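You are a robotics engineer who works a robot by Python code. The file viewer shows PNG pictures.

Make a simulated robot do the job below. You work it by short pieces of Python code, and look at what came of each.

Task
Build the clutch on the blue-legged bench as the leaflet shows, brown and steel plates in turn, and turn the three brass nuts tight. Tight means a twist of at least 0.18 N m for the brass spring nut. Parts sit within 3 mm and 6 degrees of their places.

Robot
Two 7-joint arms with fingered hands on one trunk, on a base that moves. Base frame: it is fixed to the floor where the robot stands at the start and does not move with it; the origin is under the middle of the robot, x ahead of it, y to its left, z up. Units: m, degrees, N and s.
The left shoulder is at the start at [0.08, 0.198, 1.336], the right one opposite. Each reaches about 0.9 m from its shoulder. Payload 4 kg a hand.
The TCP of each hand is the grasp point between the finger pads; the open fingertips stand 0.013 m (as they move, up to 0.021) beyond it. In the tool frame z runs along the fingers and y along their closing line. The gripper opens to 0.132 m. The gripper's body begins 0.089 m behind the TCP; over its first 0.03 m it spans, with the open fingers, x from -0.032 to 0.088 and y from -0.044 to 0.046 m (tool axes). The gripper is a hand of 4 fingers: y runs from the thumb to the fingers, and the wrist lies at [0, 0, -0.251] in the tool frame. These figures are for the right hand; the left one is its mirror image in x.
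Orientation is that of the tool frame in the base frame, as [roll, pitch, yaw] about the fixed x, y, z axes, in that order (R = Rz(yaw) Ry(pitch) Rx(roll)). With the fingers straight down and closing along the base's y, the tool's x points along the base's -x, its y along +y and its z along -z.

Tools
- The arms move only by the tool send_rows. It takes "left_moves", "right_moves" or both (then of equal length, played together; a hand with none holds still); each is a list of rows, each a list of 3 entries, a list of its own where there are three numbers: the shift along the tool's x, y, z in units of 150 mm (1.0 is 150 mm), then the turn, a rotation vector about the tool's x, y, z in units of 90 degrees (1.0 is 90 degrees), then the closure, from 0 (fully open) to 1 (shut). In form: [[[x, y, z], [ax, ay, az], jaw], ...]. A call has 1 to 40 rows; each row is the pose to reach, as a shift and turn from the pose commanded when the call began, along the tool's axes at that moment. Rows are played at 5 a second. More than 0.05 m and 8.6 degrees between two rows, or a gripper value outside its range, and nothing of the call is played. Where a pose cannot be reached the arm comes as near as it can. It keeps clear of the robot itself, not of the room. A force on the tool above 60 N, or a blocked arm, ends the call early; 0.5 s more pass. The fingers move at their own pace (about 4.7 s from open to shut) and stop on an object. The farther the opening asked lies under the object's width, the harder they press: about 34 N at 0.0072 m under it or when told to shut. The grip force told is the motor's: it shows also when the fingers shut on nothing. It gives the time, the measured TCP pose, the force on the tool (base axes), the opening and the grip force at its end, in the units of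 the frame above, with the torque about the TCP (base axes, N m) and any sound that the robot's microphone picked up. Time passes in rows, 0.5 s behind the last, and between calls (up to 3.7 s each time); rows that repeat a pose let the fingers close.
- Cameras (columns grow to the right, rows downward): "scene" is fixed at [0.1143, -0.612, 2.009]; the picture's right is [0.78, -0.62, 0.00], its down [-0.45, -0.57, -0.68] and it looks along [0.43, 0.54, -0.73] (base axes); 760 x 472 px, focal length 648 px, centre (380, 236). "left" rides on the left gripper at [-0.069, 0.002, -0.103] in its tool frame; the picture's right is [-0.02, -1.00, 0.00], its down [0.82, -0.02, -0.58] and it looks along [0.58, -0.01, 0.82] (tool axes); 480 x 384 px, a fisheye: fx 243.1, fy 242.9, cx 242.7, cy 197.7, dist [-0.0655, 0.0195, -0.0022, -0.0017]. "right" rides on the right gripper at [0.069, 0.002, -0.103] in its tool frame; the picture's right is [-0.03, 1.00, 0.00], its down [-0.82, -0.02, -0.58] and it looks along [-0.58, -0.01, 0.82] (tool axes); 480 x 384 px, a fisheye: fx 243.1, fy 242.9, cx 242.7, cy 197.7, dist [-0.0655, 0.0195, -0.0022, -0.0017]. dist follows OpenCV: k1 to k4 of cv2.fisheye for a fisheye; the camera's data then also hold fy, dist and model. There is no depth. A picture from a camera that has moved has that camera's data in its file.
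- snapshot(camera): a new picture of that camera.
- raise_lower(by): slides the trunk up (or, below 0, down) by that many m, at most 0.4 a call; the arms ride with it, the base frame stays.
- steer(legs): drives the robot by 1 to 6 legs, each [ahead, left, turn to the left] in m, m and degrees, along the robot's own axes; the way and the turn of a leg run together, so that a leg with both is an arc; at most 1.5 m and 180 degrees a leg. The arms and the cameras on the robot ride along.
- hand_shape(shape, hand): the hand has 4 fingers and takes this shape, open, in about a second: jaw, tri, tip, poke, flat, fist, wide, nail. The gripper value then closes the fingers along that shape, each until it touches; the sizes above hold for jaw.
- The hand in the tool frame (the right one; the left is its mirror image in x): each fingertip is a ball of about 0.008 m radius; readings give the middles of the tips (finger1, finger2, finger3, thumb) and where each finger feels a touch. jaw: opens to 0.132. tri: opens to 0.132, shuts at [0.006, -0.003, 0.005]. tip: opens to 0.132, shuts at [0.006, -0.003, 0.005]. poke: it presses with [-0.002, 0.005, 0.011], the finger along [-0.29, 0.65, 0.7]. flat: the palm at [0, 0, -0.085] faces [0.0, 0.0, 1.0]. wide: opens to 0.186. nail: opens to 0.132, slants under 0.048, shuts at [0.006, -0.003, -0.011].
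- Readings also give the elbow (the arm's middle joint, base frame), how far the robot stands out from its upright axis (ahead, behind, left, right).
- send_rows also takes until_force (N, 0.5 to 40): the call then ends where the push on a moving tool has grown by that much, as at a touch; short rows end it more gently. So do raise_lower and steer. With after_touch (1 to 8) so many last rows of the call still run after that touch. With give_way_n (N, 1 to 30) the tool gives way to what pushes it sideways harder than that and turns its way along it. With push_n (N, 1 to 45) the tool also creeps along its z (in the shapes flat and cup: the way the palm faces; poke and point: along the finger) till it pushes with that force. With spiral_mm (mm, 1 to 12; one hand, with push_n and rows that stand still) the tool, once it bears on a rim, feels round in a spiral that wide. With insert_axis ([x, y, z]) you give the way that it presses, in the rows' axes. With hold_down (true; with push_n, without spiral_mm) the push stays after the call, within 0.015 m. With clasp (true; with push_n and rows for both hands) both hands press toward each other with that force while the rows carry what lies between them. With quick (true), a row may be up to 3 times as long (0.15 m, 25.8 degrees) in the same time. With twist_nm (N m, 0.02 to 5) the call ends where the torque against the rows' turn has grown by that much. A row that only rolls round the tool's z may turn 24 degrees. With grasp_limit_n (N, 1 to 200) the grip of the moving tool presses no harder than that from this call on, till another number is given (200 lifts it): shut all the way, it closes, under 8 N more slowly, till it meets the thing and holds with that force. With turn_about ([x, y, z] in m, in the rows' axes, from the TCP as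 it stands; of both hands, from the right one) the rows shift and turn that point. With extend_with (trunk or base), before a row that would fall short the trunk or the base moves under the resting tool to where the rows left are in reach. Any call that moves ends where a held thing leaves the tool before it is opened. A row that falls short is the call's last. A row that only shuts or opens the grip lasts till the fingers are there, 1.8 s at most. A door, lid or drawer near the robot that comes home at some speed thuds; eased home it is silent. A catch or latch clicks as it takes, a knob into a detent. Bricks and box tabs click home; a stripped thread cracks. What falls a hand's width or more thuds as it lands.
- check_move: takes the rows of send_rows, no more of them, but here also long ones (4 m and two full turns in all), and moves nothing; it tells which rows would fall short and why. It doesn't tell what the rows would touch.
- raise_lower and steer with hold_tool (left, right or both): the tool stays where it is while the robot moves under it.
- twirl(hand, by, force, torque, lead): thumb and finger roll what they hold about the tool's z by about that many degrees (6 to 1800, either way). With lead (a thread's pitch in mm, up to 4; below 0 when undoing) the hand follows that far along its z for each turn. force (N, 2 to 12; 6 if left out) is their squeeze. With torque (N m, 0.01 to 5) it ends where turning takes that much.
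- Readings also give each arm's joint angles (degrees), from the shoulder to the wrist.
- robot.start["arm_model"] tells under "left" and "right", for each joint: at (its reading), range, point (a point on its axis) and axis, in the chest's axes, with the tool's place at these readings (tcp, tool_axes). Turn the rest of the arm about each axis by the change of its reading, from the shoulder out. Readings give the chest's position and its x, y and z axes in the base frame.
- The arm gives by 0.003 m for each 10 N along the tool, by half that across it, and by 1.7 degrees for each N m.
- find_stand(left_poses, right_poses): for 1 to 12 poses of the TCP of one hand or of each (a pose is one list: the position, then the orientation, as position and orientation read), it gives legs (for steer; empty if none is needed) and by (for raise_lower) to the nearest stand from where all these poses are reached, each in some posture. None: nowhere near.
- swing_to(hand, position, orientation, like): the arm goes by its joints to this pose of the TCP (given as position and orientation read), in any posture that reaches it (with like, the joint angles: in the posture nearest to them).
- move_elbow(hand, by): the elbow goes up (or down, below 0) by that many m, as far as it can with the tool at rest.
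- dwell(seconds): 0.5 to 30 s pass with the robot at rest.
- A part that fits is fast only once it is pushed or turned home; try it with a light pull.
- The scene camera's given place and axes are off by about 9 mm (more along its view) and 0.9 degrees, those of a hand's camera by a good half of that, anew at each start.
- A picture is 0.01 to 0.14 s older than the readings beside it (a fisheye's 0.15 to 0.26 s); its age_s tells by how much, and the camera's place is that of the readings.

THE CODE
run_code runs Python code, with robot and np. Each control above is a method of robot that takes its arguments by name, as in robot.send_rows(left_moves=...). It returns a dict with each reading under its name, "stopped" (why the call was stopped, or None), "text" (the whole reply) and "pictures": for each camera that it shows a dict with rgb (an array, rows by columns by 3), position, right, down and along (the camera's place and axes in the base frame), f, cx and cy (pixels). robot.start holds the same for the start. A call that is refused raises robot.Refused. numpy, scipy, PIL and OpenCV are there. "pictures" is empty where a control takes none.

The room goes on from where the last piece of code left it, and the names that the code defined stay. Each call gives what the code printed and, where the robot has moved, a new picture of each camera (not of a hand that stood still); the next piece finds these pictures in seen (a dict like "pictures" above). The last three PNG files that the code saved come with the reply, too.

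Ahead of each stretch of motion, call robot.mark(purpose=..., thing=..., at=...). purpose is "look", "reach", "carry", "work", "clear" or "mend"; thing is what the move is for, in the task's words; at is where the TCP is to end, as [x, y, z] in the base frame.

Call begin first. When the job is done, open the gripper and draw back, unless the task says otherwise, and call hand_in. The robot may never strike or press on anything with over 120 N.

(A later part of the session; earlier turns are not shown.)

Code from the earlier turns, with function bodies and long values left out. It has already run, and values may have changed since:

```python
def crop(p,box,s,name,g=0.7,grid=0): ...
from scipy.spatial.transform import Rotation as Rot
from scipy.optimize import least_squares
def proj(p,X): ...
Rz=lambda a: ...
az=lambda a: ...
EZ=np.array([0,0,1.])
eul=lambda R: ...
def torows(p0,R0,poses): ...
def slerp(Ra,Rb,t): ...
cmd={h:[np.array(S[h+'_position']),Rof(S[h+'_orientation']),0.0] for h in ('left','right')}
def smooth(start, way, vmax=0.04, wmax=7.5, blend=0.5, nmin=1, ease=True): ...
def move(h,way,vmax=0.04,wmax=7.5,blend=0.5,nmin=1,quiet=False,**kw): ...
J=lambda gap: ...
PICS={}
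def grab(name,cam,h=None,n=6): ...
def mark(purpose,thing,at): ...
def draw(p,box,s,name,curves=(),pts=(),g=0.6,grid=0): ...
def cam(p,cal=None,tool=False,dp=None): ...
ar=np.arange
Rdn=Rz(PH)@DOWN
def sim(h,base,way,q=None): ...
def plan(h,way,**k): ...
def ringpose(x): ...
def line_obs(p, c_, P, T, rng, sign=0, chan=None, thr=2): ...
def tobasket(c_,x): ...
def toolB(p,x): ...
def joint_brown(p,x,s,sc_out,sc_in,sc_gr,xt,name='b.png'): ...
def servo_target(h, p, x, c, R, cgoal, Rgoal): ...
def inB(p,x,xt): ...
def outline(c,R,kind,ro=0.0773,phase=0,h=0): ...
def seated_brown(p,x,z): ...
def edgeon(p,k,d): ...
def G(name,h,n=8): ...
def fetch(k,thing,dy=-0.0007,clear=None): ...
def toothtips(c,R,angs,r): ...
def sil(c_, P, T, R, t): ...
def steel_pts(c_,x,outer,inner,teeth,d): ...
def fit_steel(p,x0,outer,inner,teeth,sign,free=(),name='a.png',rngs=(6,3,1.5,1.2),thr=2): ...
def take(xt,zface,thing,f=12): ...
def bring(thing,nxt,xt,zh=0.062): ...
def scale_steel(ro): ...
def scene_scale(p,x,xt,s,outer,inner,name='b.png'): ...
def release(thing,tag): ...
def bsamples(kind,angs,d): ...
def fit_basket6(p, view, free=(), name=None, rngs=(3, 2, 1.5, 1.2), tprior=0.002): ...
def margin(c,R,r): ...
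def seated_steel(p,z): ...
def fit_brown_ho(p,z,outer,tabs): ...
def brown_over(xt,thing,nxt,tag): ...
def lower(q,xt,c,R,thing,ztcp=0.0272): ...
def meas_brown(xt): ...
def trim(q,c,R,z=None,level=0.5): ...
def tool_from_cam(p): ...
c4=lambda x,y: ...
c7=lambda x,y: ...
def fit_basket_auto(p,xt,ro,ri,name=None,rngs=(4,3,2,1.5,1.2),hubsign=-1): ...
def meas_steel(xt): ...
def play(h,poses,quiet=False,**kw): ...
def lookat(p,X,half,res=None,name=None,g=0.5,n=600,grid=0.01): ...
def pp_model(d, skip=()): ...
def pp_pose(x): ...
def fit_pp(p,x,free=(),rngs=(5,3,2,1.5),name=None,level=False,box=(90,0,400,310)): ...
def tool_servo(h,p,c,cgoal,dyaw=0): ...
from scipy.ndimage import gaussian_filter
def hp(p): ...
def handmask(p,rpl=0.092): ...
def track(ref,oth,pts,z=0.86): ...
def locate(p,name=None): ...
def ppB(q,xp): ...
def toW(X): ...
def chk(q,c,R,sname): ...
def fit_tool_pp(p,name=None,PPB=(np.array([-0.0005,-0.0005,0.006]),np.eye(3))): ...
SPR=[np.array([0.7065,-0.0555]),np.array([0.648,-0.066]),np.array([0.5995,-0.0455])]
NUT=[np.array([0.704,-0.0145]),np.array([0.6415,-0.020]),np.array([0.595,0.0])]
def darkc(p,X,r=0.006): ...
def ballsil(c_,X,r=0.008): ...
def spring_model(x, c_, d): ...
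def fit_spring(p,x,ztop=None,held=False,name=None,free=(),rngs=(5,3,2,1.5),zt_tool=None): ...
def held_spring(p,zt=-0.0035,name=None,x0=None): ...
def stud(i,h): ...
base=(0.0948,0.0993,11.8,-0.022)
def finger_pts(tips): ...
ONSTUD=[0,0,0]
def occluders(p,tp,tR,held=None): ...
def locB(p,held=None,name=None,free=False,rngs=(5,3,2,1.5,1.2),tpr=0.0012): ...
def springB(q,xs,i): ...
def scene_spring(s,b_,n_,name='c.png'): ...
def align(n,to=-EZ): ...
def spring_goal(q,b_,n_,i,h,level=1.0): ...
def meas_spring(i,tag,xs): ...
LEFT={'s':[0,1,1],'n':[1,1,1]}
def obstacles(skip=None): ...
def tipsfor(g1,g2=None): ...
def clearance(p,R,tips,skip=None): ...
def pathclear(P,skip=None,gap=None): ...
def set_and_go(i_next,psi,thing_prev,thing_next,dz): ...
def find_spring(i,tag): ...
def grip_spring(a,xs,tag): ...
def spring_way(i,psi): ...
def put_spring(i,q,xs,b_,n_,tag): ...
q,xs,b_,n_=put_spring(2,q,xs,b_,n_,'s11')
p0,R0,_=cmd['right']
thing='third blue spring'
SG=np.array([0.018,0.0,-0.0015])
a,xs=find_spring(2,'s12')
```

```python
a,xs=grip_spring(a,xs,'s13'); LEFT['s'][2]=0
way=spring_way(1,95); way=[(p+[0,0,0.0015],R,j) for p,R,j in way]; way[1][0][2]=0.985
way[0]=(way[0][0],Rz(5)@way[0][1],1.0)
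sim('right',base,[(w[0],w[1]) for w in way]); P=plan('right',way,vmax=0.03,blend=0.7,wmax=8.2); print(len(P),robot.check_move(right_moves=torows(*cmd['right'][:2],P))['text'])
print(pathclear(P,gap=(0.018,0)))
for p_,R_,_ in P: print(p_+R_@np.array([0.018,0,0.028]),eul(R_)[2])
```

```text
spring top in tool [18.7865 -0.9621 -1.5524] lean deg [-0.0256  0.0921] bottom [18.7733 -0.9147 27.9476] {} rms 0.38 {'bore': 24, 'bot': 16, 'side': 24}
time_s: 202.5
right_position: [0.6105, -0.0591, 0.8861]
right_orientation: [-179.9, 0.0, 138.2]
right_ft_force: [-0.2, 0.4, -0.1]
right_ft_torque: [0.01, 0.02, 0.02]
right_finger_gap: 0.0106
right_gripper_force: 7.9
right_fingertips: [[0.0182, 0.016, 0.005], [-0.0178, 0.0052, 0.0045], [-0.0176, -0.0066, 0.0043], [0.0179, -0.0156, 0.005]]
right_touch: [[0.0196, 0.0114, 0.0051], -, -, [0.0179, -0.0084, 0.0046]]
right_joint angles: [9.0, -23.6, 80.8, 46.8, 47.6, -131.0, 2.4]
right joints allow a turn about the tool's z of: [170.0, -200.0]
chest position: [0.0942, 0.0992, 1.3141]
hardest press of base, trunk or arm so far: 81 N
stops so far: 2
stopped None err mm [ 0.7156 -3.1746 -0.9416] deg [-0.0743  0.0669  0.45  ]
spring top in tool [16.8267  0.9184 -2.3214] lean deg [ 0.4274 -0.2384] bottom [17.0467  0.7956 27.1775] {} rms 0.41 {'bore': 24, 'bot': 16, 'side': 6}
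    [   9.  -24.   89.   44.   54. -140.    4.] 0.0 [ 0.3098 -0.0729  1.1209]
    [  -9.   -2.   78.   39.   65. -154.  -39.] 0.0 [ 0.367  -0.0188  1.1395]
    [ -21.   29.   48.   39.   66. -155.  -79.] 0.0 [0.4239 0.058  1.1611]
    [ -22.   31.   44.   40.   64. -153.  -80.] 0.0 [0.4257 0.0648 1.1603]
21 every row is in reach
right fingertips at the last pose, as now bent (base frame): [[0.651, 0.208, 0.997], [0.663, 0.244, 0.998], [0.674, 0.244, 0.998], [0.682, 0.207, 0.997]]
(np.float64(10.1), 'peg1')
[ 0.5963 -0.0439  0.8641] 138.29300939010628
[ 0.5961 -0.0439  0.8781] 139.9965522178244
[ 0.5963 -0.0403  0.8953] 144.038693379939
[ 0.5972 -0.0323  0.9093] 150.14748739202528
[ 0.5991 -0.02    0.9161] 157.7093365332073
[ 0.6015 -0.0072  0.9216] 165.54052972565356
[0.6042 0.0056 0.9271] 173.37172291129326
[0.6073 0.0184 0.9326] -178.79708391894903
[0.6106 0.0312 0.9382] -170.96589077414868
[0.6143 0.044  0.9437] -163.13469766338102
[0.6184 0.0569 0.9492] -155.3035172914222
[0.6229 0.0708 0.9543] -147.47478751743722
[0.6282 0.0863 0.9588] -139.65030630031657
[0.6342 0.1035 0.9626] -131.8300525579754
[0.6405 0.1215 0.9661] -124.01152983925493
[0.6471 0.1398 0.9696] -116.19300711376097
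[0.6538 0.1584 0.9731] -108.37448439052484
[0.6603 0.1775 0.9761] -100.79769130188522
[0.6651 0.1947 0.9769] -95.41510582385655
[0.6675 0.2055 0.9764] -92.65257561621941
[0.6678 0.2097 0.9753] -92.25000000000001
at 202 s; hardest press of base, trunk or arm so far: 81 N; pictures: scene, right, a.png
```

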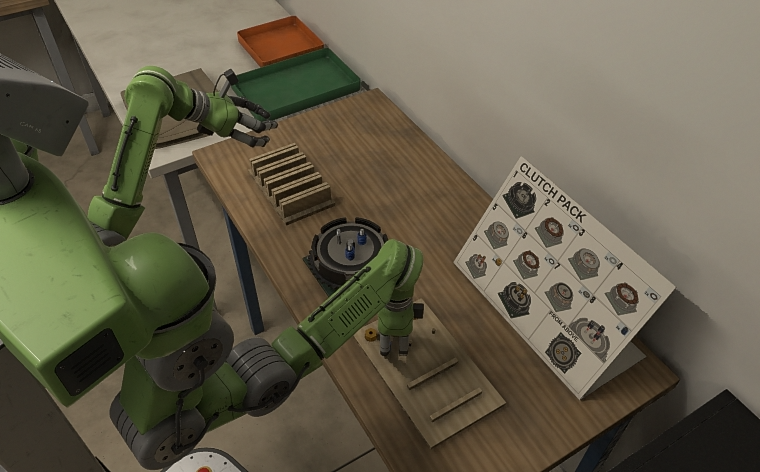

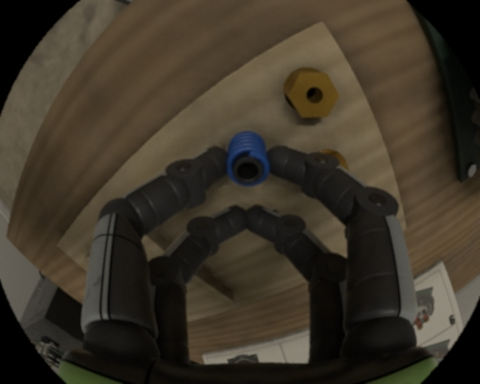

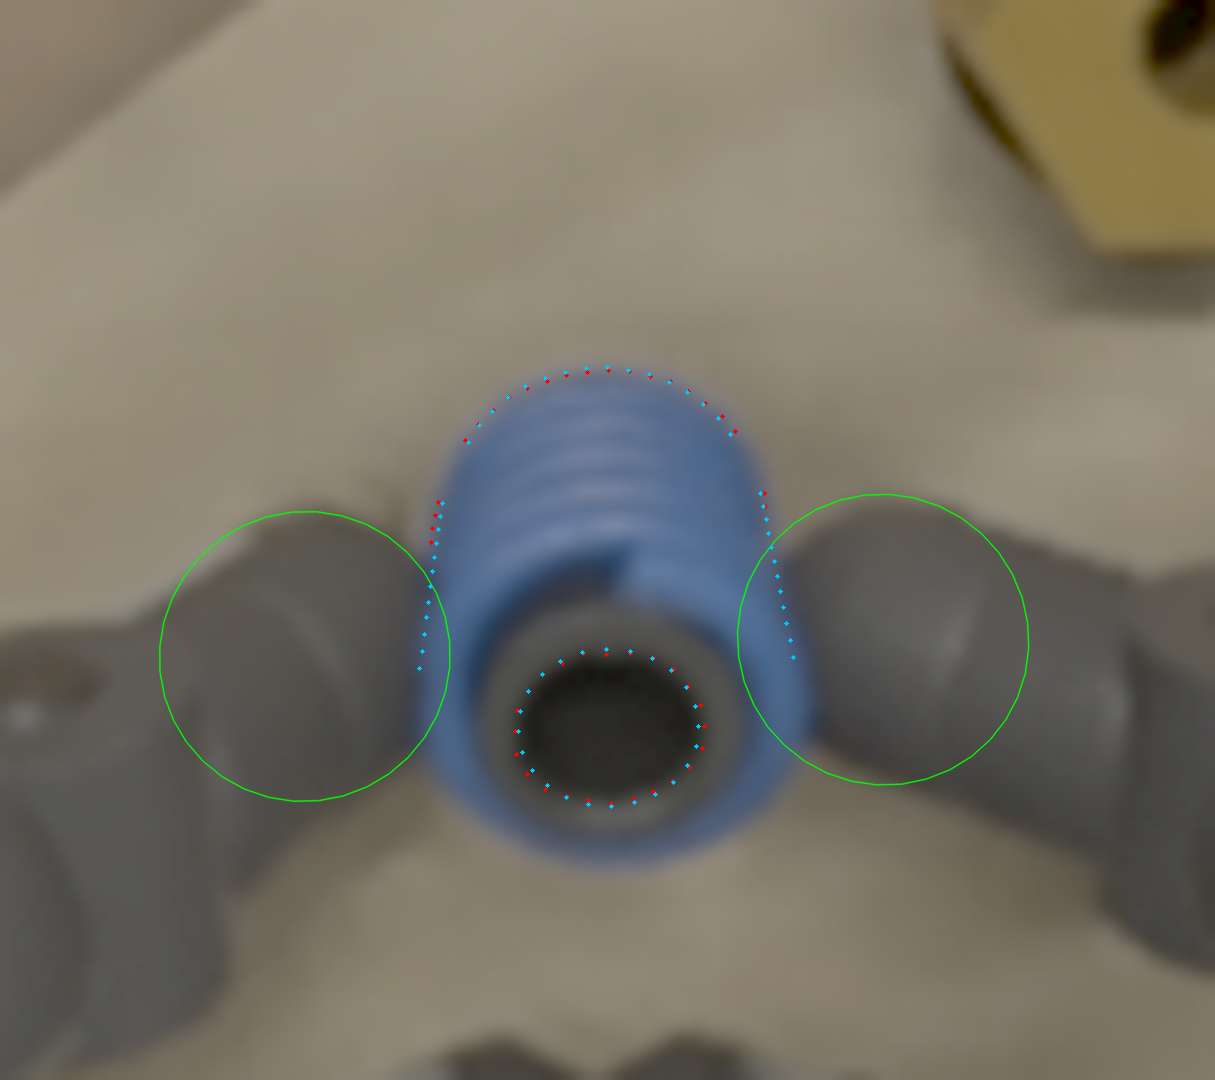

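```python
way[1][0][2]=1.006; way[2][0][2]+=0.003
mark('carry',thing,way[-1][0]-[0,0,0.049])
r=move('right',way,vmax=0.03,blend=0.7,wmax=8.2)
q,xs,b_,n_=meas_spring(1,'s14',xs)
```

```text
time_s: 207.6
right_position: [0.6687, 0.2252, 1.0011]
right_orientation: [179.9, 0.3, -92.1]
right_ft_force: [0.8, -0.2, -0.1]
right_ft_torque: [0.0, 0.03, -0.03]
right_finger_gap: 0.0103
right_gripper_force: 8.1
right_fingertips: [[0.0182, 0.016, 0.005], [-0.0178, 0.0052, 0.0045], [-0.0176, -0.0066, 0.0043], [0.0179, -0.0156, 0.005]]
right_touch: [[0.019, 0.0112, 0.0047], -, -, [0.0189, -0.0093, 0.0053]]
right_joint angles: [-21.6, 27.8, 50.0, 34.8, 59.7, -147.1, -84.9]
right joints allow a turn about the tool's z of: [270.0, -100.0]
chest position: [0.095, 0.0998, 1.3189]
hardest press of base, trunk or arm so far: 81 N
stops so far: 2
stopped None err mm [ 0.1593 -2.5085 -2.2   ] deg [0.3036 0.0885 0.1503]
spring top in tool [16.9888  1.0744 -2.7537] lean deg [0.0003 0.4273] bottom [16.9889  1.2944 26.7455] {} rms 0.33 {'bore': 24, 'bot': 16, 'side': 4}
tool corr [ 0.6259  1.2066 -0.1002] [0.0159 0.0585 0.0008] [] rms 0.20 {'r1': 56, 'r2': 48, 'tin': 46, 'tout': 47} | vs cmd [ 0.7852 -1.302  -2.3002] [0.3195 0.147  0.1509]
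spring bottom from stud top [-0.476  -0.1604  6.3654] lean [-0.6134  0.2565]
at 208 s; hardest press of base, trunk or arm so far: 81 N; pictures: scene, right, b.png
```

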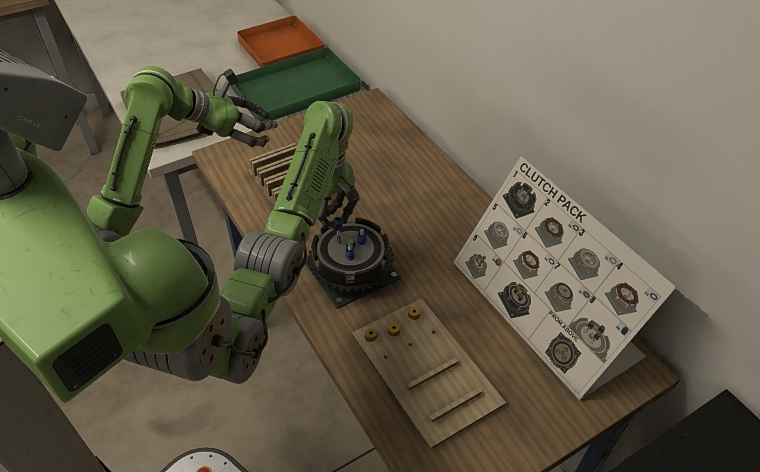

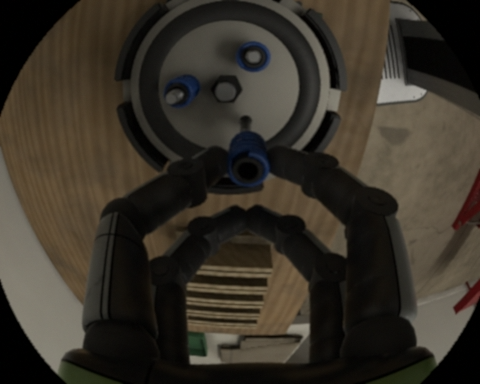

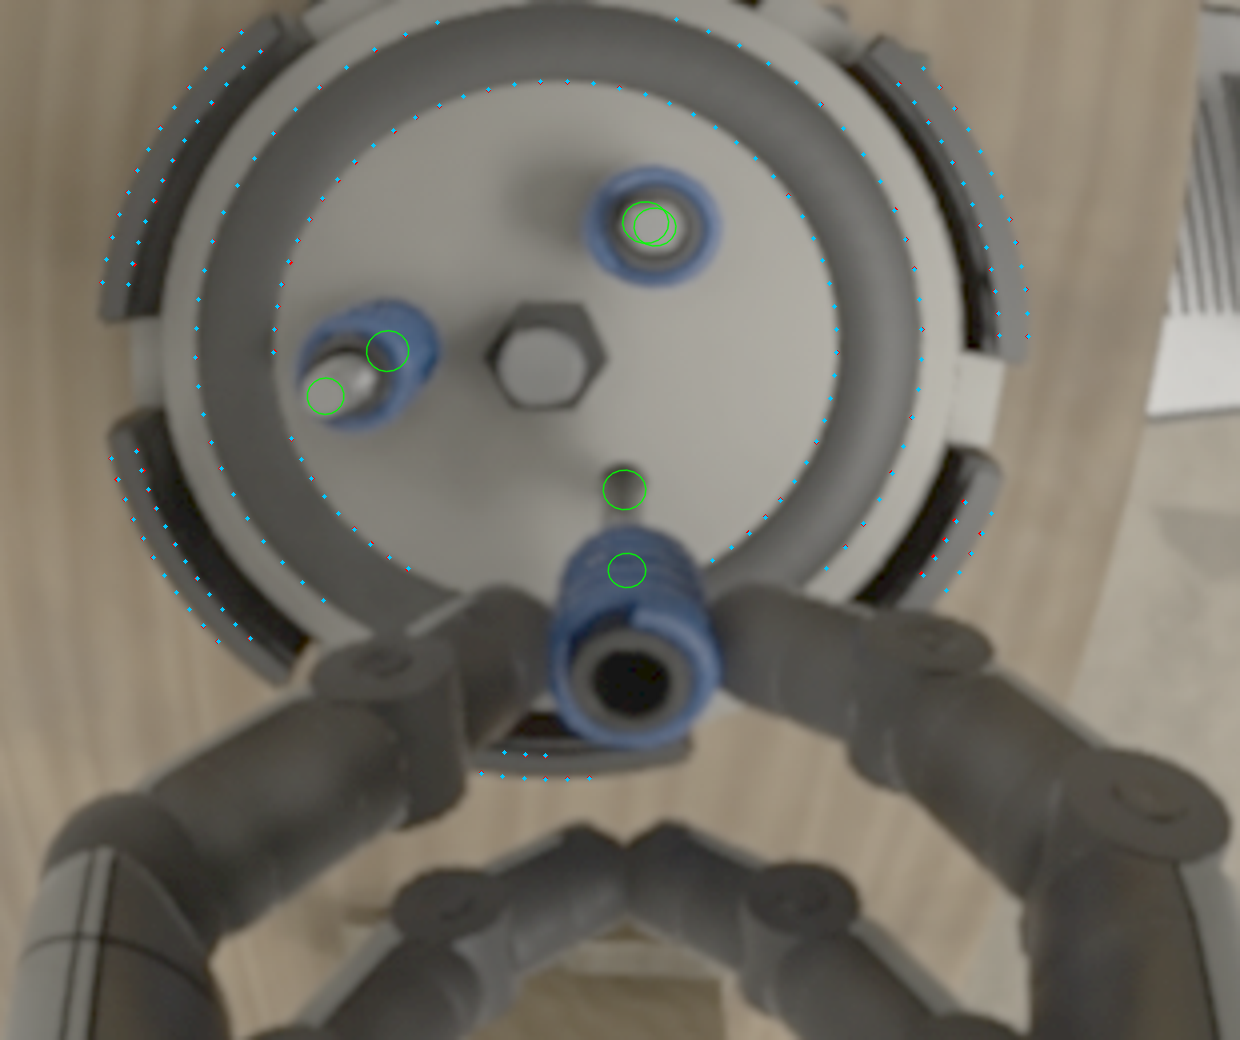

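```python
q,xs,b_,n_=put_spring(1,q,xs,b_,n_,'s15')
```

```text
spring top in tool [17.0224  1.5908 -3.0673] lean deg [-0.1314 -0.4375] bottom [16.9548  1.3655 26.4318] {} rms 0.25 {'bore': 24, 'bot': 16, 'side': 4}
tool corr [ 1.4728  0.0317 -0.4953] [0.0258 0.0575 0.0007] [] rms 0.18 {'r1': 54, 'r2': 47, 'tin': 46, 'tout': 49} | vs cmd [ 0.3971 -1.3073 -0.7493] [0.1461 0.2394 0.2491]
spring bottom from stud top [-0.449  -0.1342  4.4175] lean [0.7798 0.0305]
time_s: 210.8
right_position: [0.6695, 0.226, 0.9549]
right_orientation: [179.6, -0.4, -91.9]
right_ft_force: [-0.3, 0.8, -0.5]
right_ft_torque: [-0.01, 0.01, -0.02]
right_finger_gap: 0.0108
right_gripper_force: 8.1
right_fingertips: [[0.0186, 0.0161, 0.0052], [-0.0178, 0.0052, 0.0045], [-0.0176, -0.0066, 0.0043], [0.0179, -0.0156, 0.005]]
right_touch: [[0.0184, 0.0107, 0.0041], -, -, [0.018, -0.009, 0.0046]]
right_joint angles: [-21.7, 27.8, 42.0, 38.5, 53.3, -139.4, -90.9]
right joints allow a turn about the tool's z of: [270.0, -90.0]
chest position: [0.0949, 0.0999, 1.3189]
hardest press of base, trunk or arm so far: 81 N
stops so far: 2
stopped None err mm [-0.2818 -1.8628 -0.0348] deg [-0.1239  0.2118  0.3458]
code93:10: RuntimeWarning: invalid value encountered in arccos
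  a0=np.degrees(np.arccos(d['ro']/D_))
spring top in tool [20.1179 -1.1814 -3.3466] lean deg [-28.8751  -1.1597] bottom [ 6.8438 -1.7146 22.9928] {} rms 0.36 {'bore': 10, 'bot': 1, 'side': 0}
tool corr [ 0.3429 -0.0323  2.7888] [0.0302 0.0728 0.0015] [] rms 0.18 {'r1': 43, 'r2': 43, 'tin': 39, 'tout': 37} | vs cmd [ 0.0611 -1.8951  2.7541] [-0.0935  0.2845  0.3474]
spring bottom from stud top [  2.066    9.5587 -33.0724] lean [-1.888  25.3857]
at 211 s; hardest press of base, trunk or arm so far: 81 N; pictures: scene, right, b.png
```

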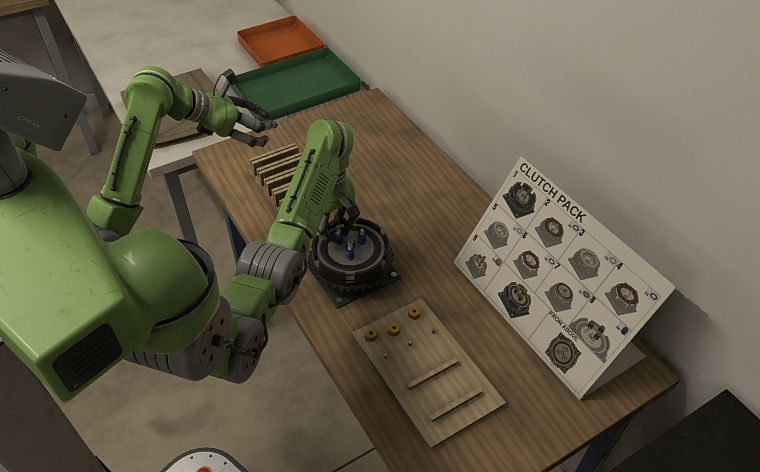

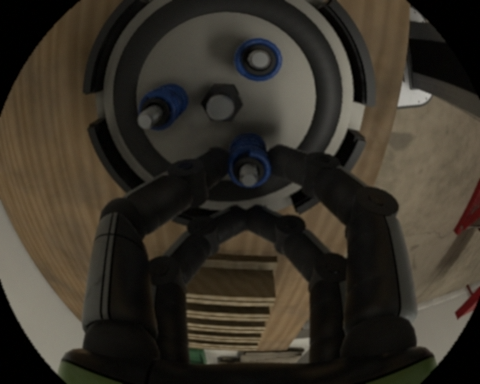

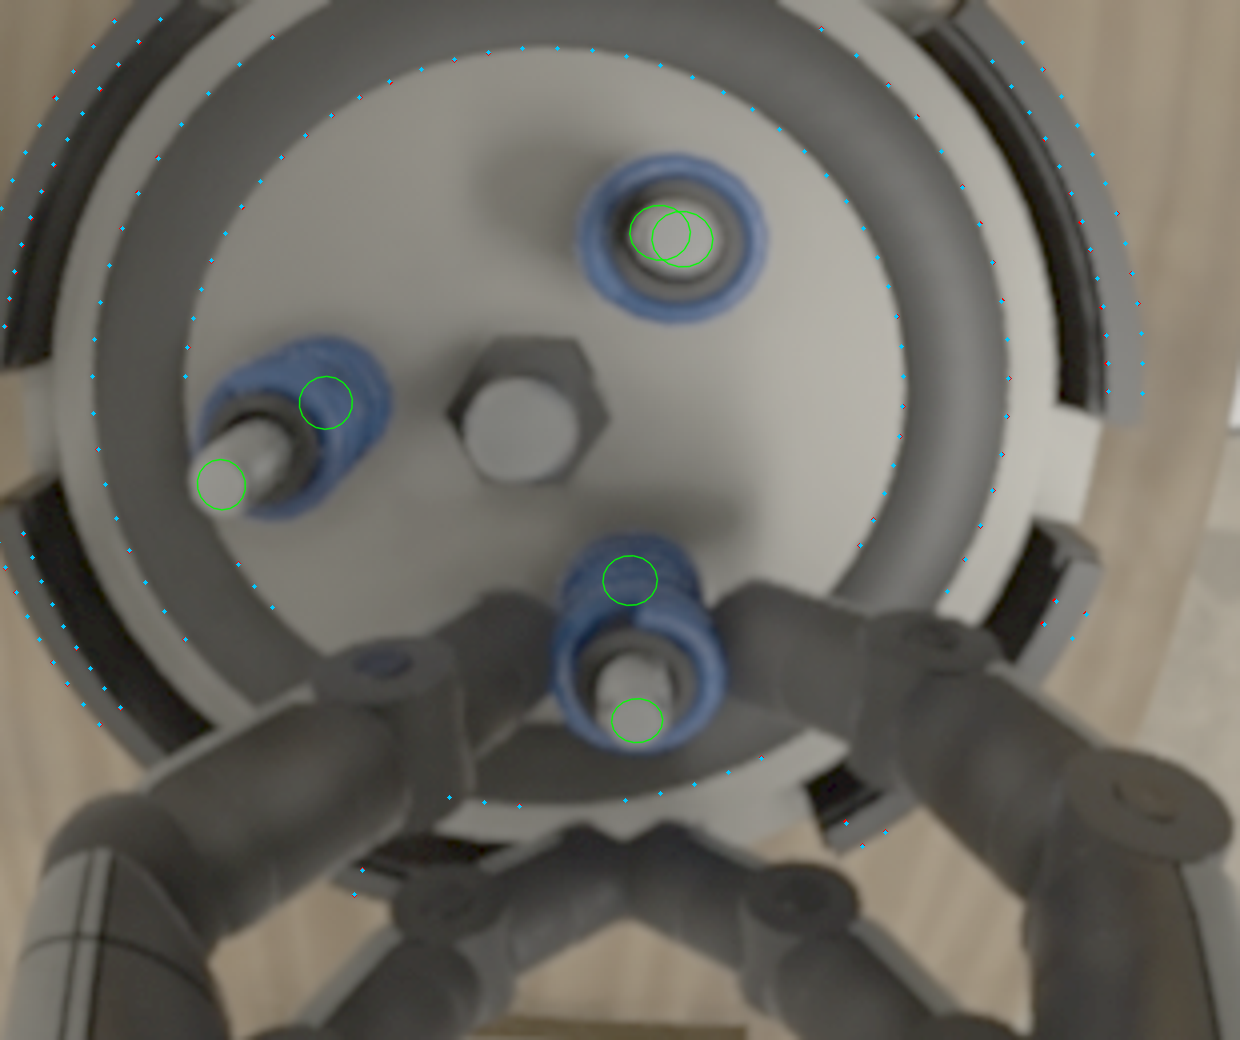

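```python
ONSTUD[1]=1
ND=dict(af=0.011,rh=0.0037,H=0.016,rf=0.013)
def nut_pose(x): # top centre in the tool frame; nut z up (against the tool's z); corners at 0,60,.. of its x
    return x[:3],Rot.from_rotvec([x[3],x[4],0]).as_matrix()@np.diag([-1.,1,-1])@Rot.from_rotvec([0,0,x[5]]).as_matrix()
def nut_model(x,c_,d):
    c,R=nut_pose(x); v=R.T@(c_['position']-c); P=[];D=[];T=[];K=[]; av=np.degrees(np.arctan2(v[1],v[0]))
    for a in ar(30,360,60):
        for t in np.linspace(-0.0045,0.0045,7): P+=[az(a)*d['af']+az(a+90)*t];D+=[az(a+90)];T+=[-az(a)];K+=['in' if v@az(a)>d['af'] else ('sil' if v@az(a)<0.002 else 'x')]
    for a in ar(0,360,15): P+=[az(av+a)*d['rh']];D+=[az(av+a+90)];T+=[az(av+a)];K+=['hole']
    for a in ar(-55,56,10): P+=[az(av+a)*d['rf']-EZ*d['H']];D+=[az(av+a+90)];T+=[-az(av+a)];K+=['bot' if np.hypot(*v[:2])>0.035 else 'x']
    return np.array(P)@R.T+c,np.array(D)@R.T,np.array(T)@R.T,np.array(K)
def yel(p):
    f=p['f32']; f=np.stack([gaussian_filter(f[...,i],0.4) for i in range(3)],-1); return dict(f32=np.repeat((f[...,0]*0.45+f[...,1]*0.2-f[...,2])[...,None],3,-1))
def fit_nut(p,x,held=False,name=None,free=(),rngs=(5,4,3,2,1.5),zt=None,zw=1000,hole=True,level=None,pair=(0,3)):
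    c_=cam(p,tool=True); y=np.r_[x[:6],[ND[k] for k in free]]; mk=lambda y:{**ND,**dict(zip(free,y[6:]))}; up=p['tR'].T@EZ; py=yel(p); level=(not held) if level is None else level
    F=finger_pts(p['tips'])
    for rg in rngs:
        P,D,T,K=nut_model(y,c_,mk(y)); k,e,n=line_obs(py,c_,(P,D),T,rg,1,thr=1.5)
        k2,e2,_=line_obs(p,c_,(P,D),T,rg,1,thr=1.2); m=K=='hole'; k[m]=k2[m]&hole; e[m]=e2[m]
        k2,e2,_=line_obs(p,c_,(P,D),T,min(rg,2),0,thr=0.8); m=K=='in'; k[m]=k2[m]&(rg<=2); e[m]=e2[m]; k&=K!='x'
        V=P-c_['position']; dist=np.linalg.norm(V,axis=1); V/=dist[:,None]
        for X in F: k&=(np.linalg.norm(np.cross(V,X[:3]-c_['position']),axis=1)>X[3])|(V@(X[:3]-c_['position'])>dist)
        def res(y):
            r=[((proj(c_,nut_model(y,c_,mk(y))[0])-e)*n).sum(1)[k]*np.where(K=='in',0.5,1)[k]]
            if zt is not None: r+=[np.repeat((y[2]-zt)*zw/3,9)]
            if level: r+=[np.tile((nut_pose(y)[1][:,2]-up)*100,9)]
            return np.concatenate(r)
        s=least_squares(res,y,loss='soft_l1',f_scale=0.4,x_scale=0.001); y=s.x
    print('nut top in tool',y[:3]*1e3,'rot',np.degrees(y[3:6]),dict(zip(free,np.round(y[6:]*1e3,2))),'rms %.2f'%np.std(s.fun[:k.sum()]),{str(a):int((K[k]==a).sum()) for a in sorted(set(K[k]))})
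    if name:
        u=proj(c_,y[:3])[0].astype(int); draw(p,(u[0]-60,u[1]-55,u[0]+60,u[1]+45),9,name,curves=[ballsil(c_,t) for t in p['tips'][list(pair)]],pts=[e[k],proj(c_,nut_model(y,c_,mk(y))[0])],g=0.5)
    return y[:6]
def nut_init(p,X,corner):
    Rn=p['tR'].T@Rz(corner); x=np.r_[p['tR'].T@(X-p['tp']),0,0,0]; M=np.diag([-1.,1,-1])@Rn; x[5]=np.radians((np.degrees(np.arctan2(M[1,0],M[0,0]))+30)%60-30); return x
def nut_world(p,x):
    c,R=nut_pose(x); R=p['tR']@R; return p['tp']+p['tR']@c,(np.degrees(np.arctan2(R[1,0],R[0,0]))+30)%60-30
for k,i,cn,nm in(('Rs1',0,-10,None),('Rs2',0,-10,'a.png'),('Rs8',0,-10,None),('Rs9',0,-10,'b.png'),('Rs8',1,-10,None),('Rs9',1,-10,None),('Rs12',2,-20,None),('Rs13',2,-20,'c.png')):
    p=PICS[k]; x=nut_init(p,np.r_[NUT[i],0.873],cn); x=fit_nut(p,x,zt=x[2],free=('af','rh','rf'),name=nm); print('   ',k,i,nut_world(p,x))
```

```text
nut top in tool [47.0048 31.4842 37.7559] rot [ -0.1973  -0.1992 -26.2999] {'af': np.float64(11.39), 'rh': np.float64(4.03), 'rf': np.float64(12.85)} rms 0.19 {'bot': 12, 'hole': 24, 'in': 20, 'sil': 21}
    Rs1 0 (array([ 0.7039, -0.0124,  0.873 ]), np.float64(-8.899555761960883))
nut top in tool [47.2582 30.1865 13.6217] rot [ -0.2952  -0.2038 -26.659 ] {'af': np.float64(11.65), 'rh': np.float64(4.17), 'rf': np.float64(13.28)} rms 0.15 {'bot': 12, 'hole': 24, 'in': 13, 'sil': 21}
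    Rs2 0 (array([ 0.7053, -0.0145,  0.873 ]), np.float64(-9.358488973867324))
nut top in tool [31.7083 77.8405 38.537 ] rot [  0.0009  -0.2004 -12.6632] {'af': np.float64(11.49), 'rh': np.float64(4.0), 'rf': np.float64(12.21)} rms 0.13 {'bot': 12, 'hole': 24, 'in': 21, 'sil': 21}
    Rs8 0 (array([ 0.7047, -0.0126,  0.873 ]), np.float64(-9.763247260214769))
nut top in tool [31.6831 77.3572 11.7442] rot [  0.0003  -0.1949 -12.8038] {'af': np.float64(11.46), 'rh': np.float64(4.02), 'rf': np.float64(12.05)} rms 0.12 {'bot': 12, 'hole': 24, 'in': 21, 'sil': 21}
    Rs9 0 (array([ 0.7032, -0.0134,  0.873 ]), np.float64(-9.90377477474533))
nut top in tool [60.4617 22.7018 38.6119] rot [  0.0031  -0.2025 -12.1442] {'af': np.float64(11.52), 'rh': np.float64(4.03), 'rf': np.float64(13.0)} rms 0.23 {'hole': 24, 'in': 12, 'sil': 21}
    Rs8 1 (array([ 0.6427, -0.0184,  0.873 ]), np.float64(-9.244212191363701))
nut top in tool [60.3369 22.5484 11.8114] rot [  0.0066  -0.2058 -11.6518] {'af': np.float64(11.51), 'rh': np.float64(4.09), 'rf': np.float64(13.0)} rms 0.33 {'hole': 24, 'in': 11, 'sil': 21}
    Rs9 1 (array([ 0.6416, -0.0192,  0.873 ]), np.float64(-8.751741823316465))
nut top in tool [52.8586 33.4566 40.6798] rot [-0.197   0.0037 34.9529] {'af': np.float64(11.51), 'rh': np.float64(4.02), 'rf': np.float64(13.02)} rms 0.24 {'bot': 12, 'hole': 24, 'in': 20, 'sil': 21}
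    Rs12 2 (array([0.5944, 0.001 , 0.873 ]), np.float64(-6.847064400709964))
nut top in tool [52.2138 32.405  13.1579] rot [-0.0972  0.0021 34.4224] {'af': np.float64(11.54), 'rh': np.float64(4.12), 'rf': np.float64(12.99)} rms 0.20 {'bot': 12, 'hole': 24, 'in': 20, 'sil': 21}
    Rs13 2 (array([0.5958, 0.0016, 0.873 ]), np.float64(-7.377631347565938))
at 211 s; hardest press of base, trunk or arm so far: 81 N; pictures: a.png, b.png, c.png
```

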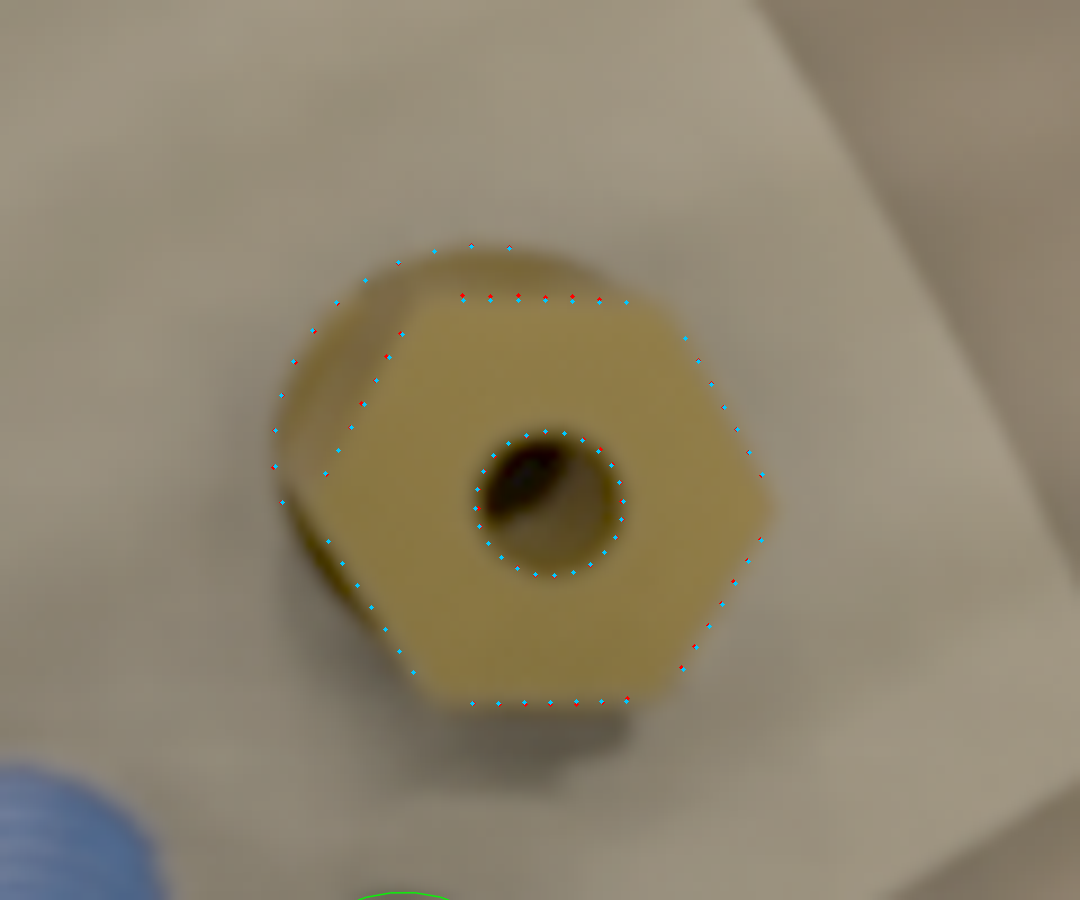

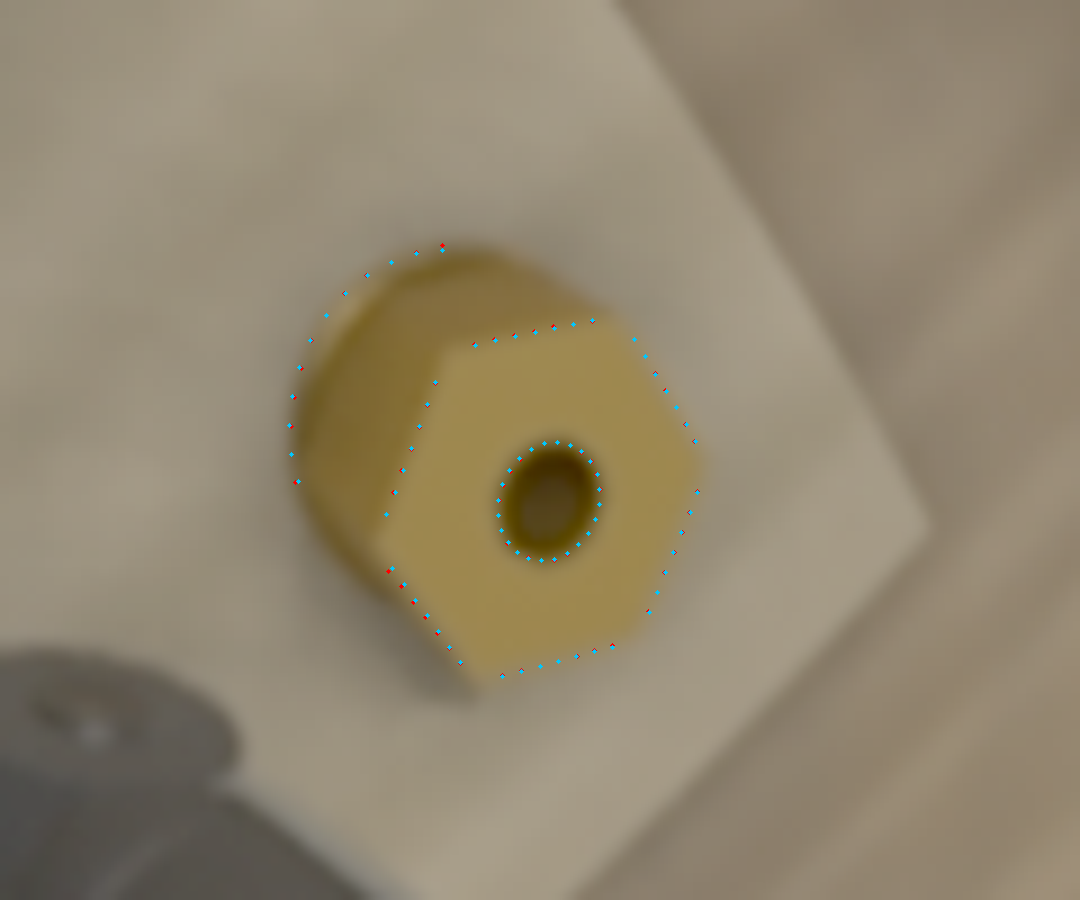

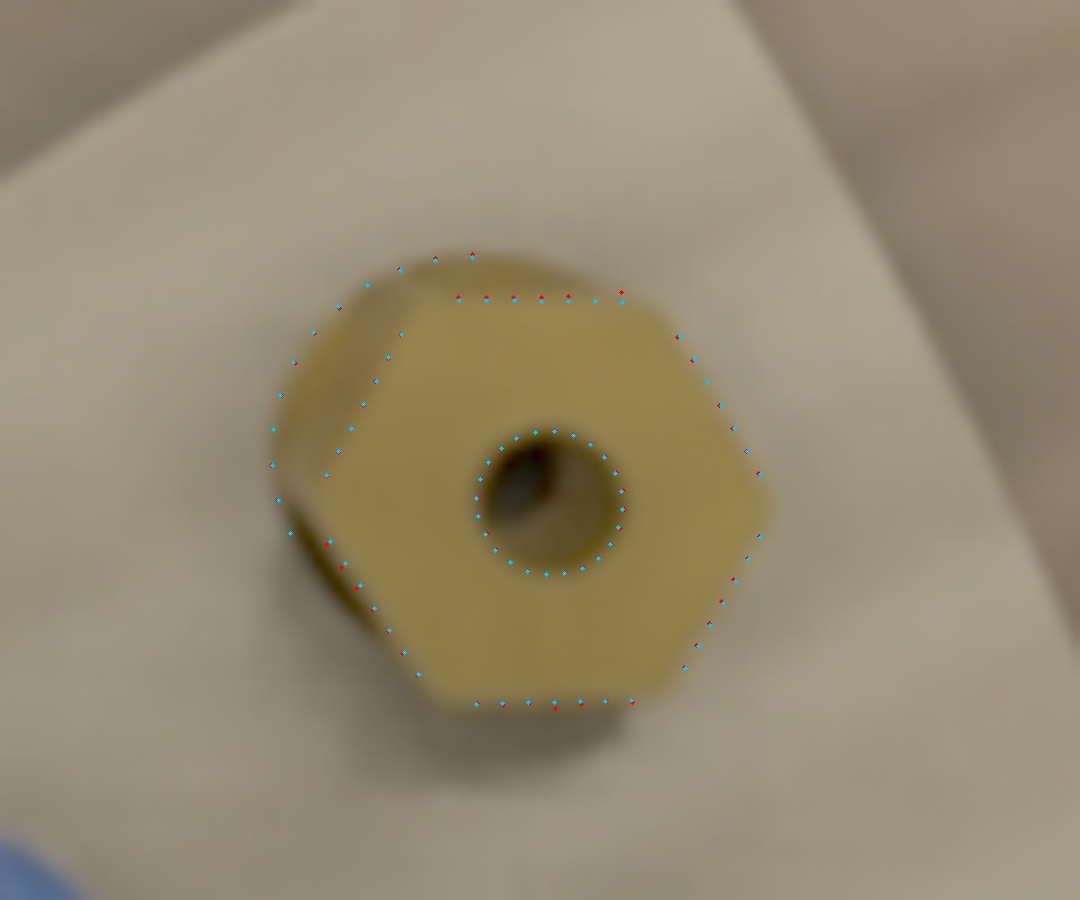

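```python
ND.update(af=0.0115,rh=0.00405,H=0.014,rf=0.0137); TRAY=0.858
NUT=[np.array([0.7043,-0.0132]),np.array([0.6422,-0.0188]),np.array([0.595,0.0013])]; NCOR=[-9.4,-9.0,-7.1]
NG=np.array([0.018,0.0002,0.0])
def nut_way(p1,R0,i,psi,j0,up=0.042,zmid=0.99):
    Rs=Rz(psi)@Rdn; pg=np.r_[NUT[i],0.873]-Rs@NG; pg[2]+=0.001; j=J(0.036); mid=(p1+pg)/2; mid[2]=zmid
    way=[(p1+[0,0,up],R0,j0),(mid,slerp(R0,Rs,0.55),j),(pg+[0,0.012,0.06],Rs,j),(pg+[0,0,0.024],Rs,j)]
    return smooth((p1,R0,j0),way,0.03,8,0.5),pg,way
p0,R0,_=cmd['right']; p1=p0-[0,0,0.0035]; j=J(0.034)
P,pg,way=nut_way(p1,R0,0,117.8,j); print(len(P),pathclear(P)); sim('right',base,[(w[0],w[1]) for w in way])
ck=robot.check_move(right_moves=torows(p0,R0,P))['text']; print(ck); assert 'every row' in ck and pathclear(P)[0]>3
mark('clear','third blue spring',p1+[0,0,0.04])
play('right',[(p1,R0,1.0),(p1,R0,j)],quiet=True); G('Rrel3','right',12)
thing='first brass nut'; mark('reach',thing,pg)
r=play('right',P)
a=G('Rn1','right',12); xn=nut_init(a,np.r_[NUT[0],0.873],NCOR[0]); xn=fit_nut(a,xn,zt=xn[2],name='a.png'); print(nut_world(a,xn))
s=grab('sn1','scene','right',12); crop(s,(300,190,410,300),9,'c.png',0.55)
```

```text
13 (np.float64(5.3), 'sp1')
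    [ -22.   30.   48.   34.   58. -146.  -86.] 0.0 [0.4238 0.0634 1.167 ]
    [ -11.   17.   57.   41.   67. -156. -101.] 0.0 [0.4156 0.0055 1.1419]
    [   1.   14.   45.   56.   63. -152. -126.] 0.0 [ 0.4105 -0.04    1.0932]
    [   2.   14.   37.   60.   57. -144. -134.] 0.0 [ 0.4046 -0.0459  1.0738]
every row is in reach
right fingertips at the last pose, as now bent (base frame): [[0.688, -0.021, 0.892], [0.687, 0.017, 0.893], [0.697, 0.021, 0.893], [0.718, -0.009, 0.892]]
time_s: 215.9
right_position: [0.6996, 0.0032, 0.896]
right_orientation: [179.6, 0.1, -69.3]
right_ft_force: [-0.1, 0.3, -0.4]
right_ft_torque: [0.01, 0.03, 0.02]
right_finger_gap: 0.0373
right_gripper_force: 0.1
right_fingertips: [[0.018, 0.0269, 0.0055], [-0.0183, 0.0266, 0.005], [-0.0181, -0.0249, 0.0055], [0.0184, -0.0258, 0.0049]]
right_joint angles: [2.4, 11.9, 42.4, 53.3, 52.5, -137.8, -138.9]
right joints allow a turn about the tool's z of: [320.0, -40.0]
chest position: [0.0946, 0.0998, 1.323]
hardest press of base, trunk or arm so far: 81 N
stops so far: 2
stopped None err mm [ 1.4312 -0.5248 -2.    ] deg [-0.0473  0.4096  0.1503]
nut top in tool [15.892   1.4287 22.9845] rot [ 0.3976  0.0563 -1.916 ] {} rms 0.36 {'bot': 12, 'hole': 24, 'in': 14, 'sil': 14}
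(array([ 0.7037, -0.0122,  0.873 ]), np.float64(-11.21580637550096))
at 216 s; hardest press of base, trunk or arm so far: 81 N; pictures: scene, right, a.png, c.png
```

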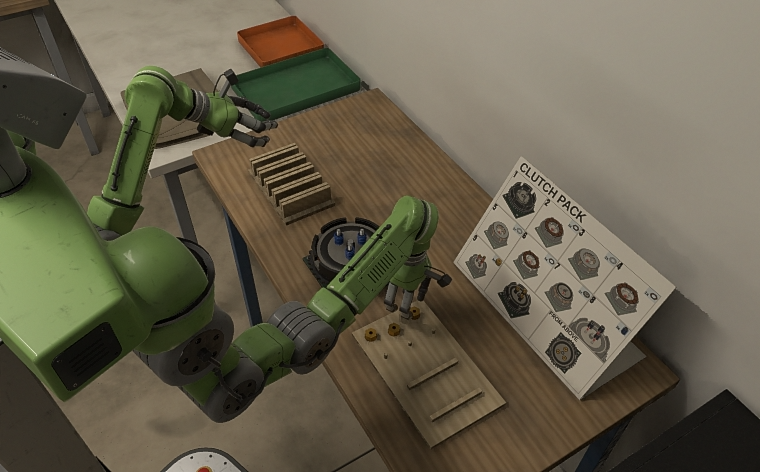

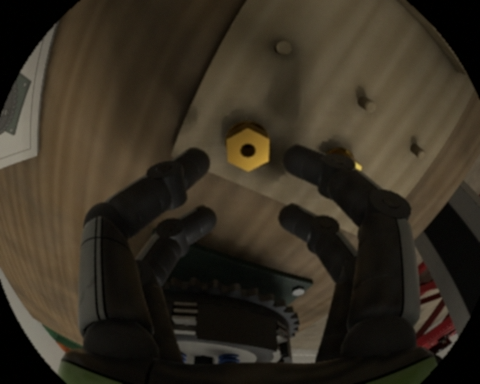

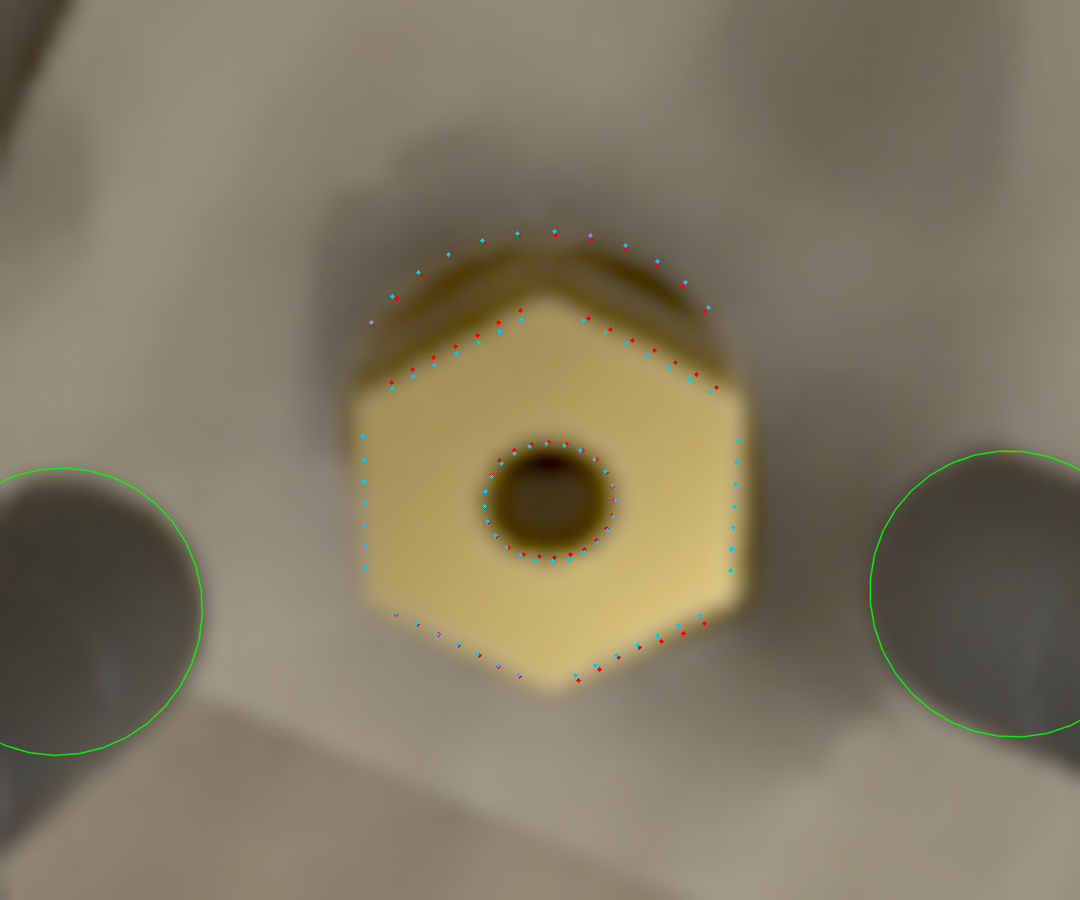

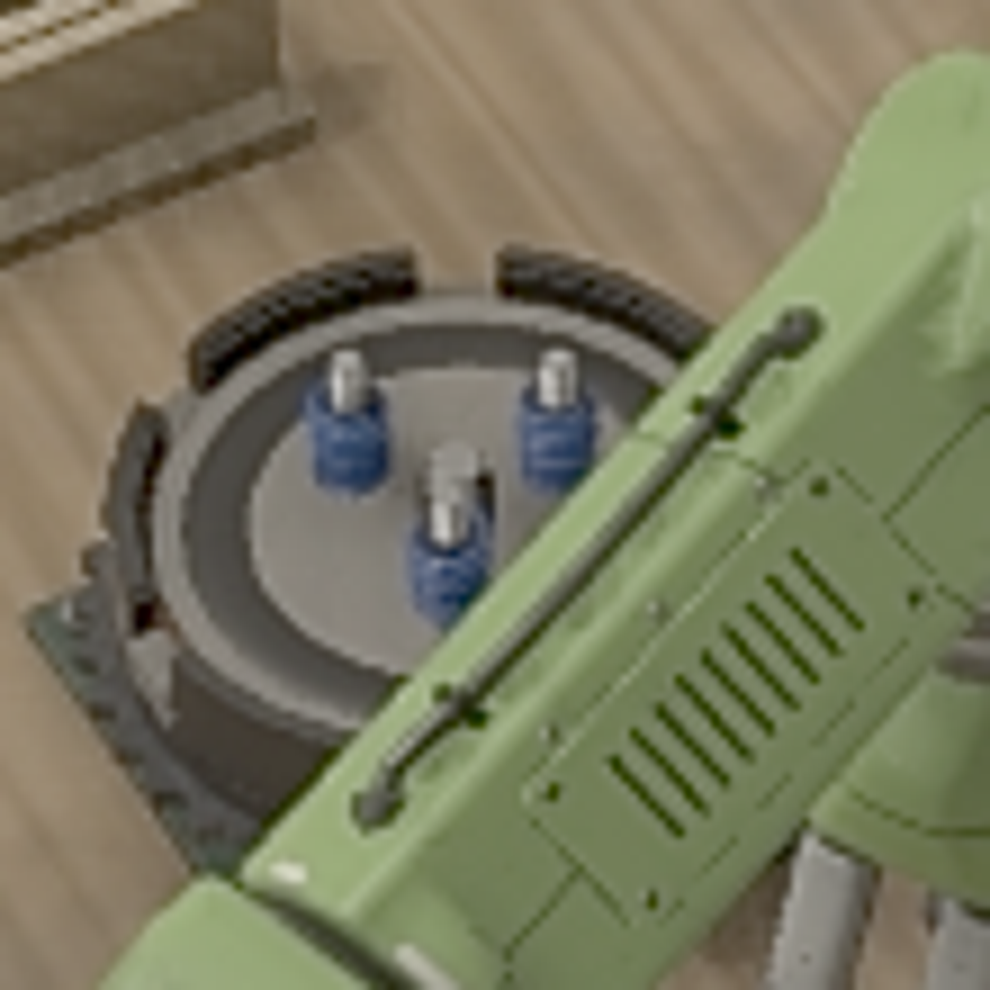

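```python
pt,Rt=tool_servo('right',a,xn[:3],NG+[0,0,0.0005],0.7); mark('reach',thing,pt)
r=move('right',[(pt,Rt,J(0.032))],vmax=0.012,blend=0.3)
a=G('Rn2','right',12); xn=fit_nut(a,np.r_[NG,0,0,0],zt=0.0005,zw=300,name='a.png'); print(nut_world(a,xn))
```

```text
time_s: 217.2
right_position: [0.6954, 0.0037, 0.8738]
right_orientation: [179.7, -0.4, -69.7]
right_ft_force: [0.0, 0.7, 0.3]
right_ft_torque: [0.0, 0.02, -0.01]
right_finger_gap: 0.0301
right_gripper_force: 0.0
right_fingertips: [[0.0181, 0.0241, 0.005], [-0.0181, 0.0229, 0.0046], [-0.0177, -0.0227, 0.0052], [0.0185, -0.0239, 0.0051]]
right_touch: [-, [-0.0205, 0.0226, 0.0141], -, -]
right_joint angles: [2.2, 11.4, 39.4, 54.6, 49.1, -133.5, -141.3]
right joints allow a turn about the tool's z of: [330.0, -30.0]
chest position: [0.0944, 0.0998, 1.323]
hardest press of base, trunk or arm so far: 81 N
stops so far: 2
stopped None err mm [-1.0856 -1.641  -1.7155] deg [-0.4787  0.1445  0.4489]
nut top in tool [18.7629 -1.3219  0.5679] rot [ 0.3026 -0.4338  0.2155] {} rms 0.37 {'bot': 11, 'hole': 24, 'in': 14, 'sil': 27}
(array([ 0.7031, -0.0134,  0.8734]), np.float64(-9.485668652128311))
at 217 s; hardest press of base, trunk or arm so far: 81 N; pictures: scene, right, a.png
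```

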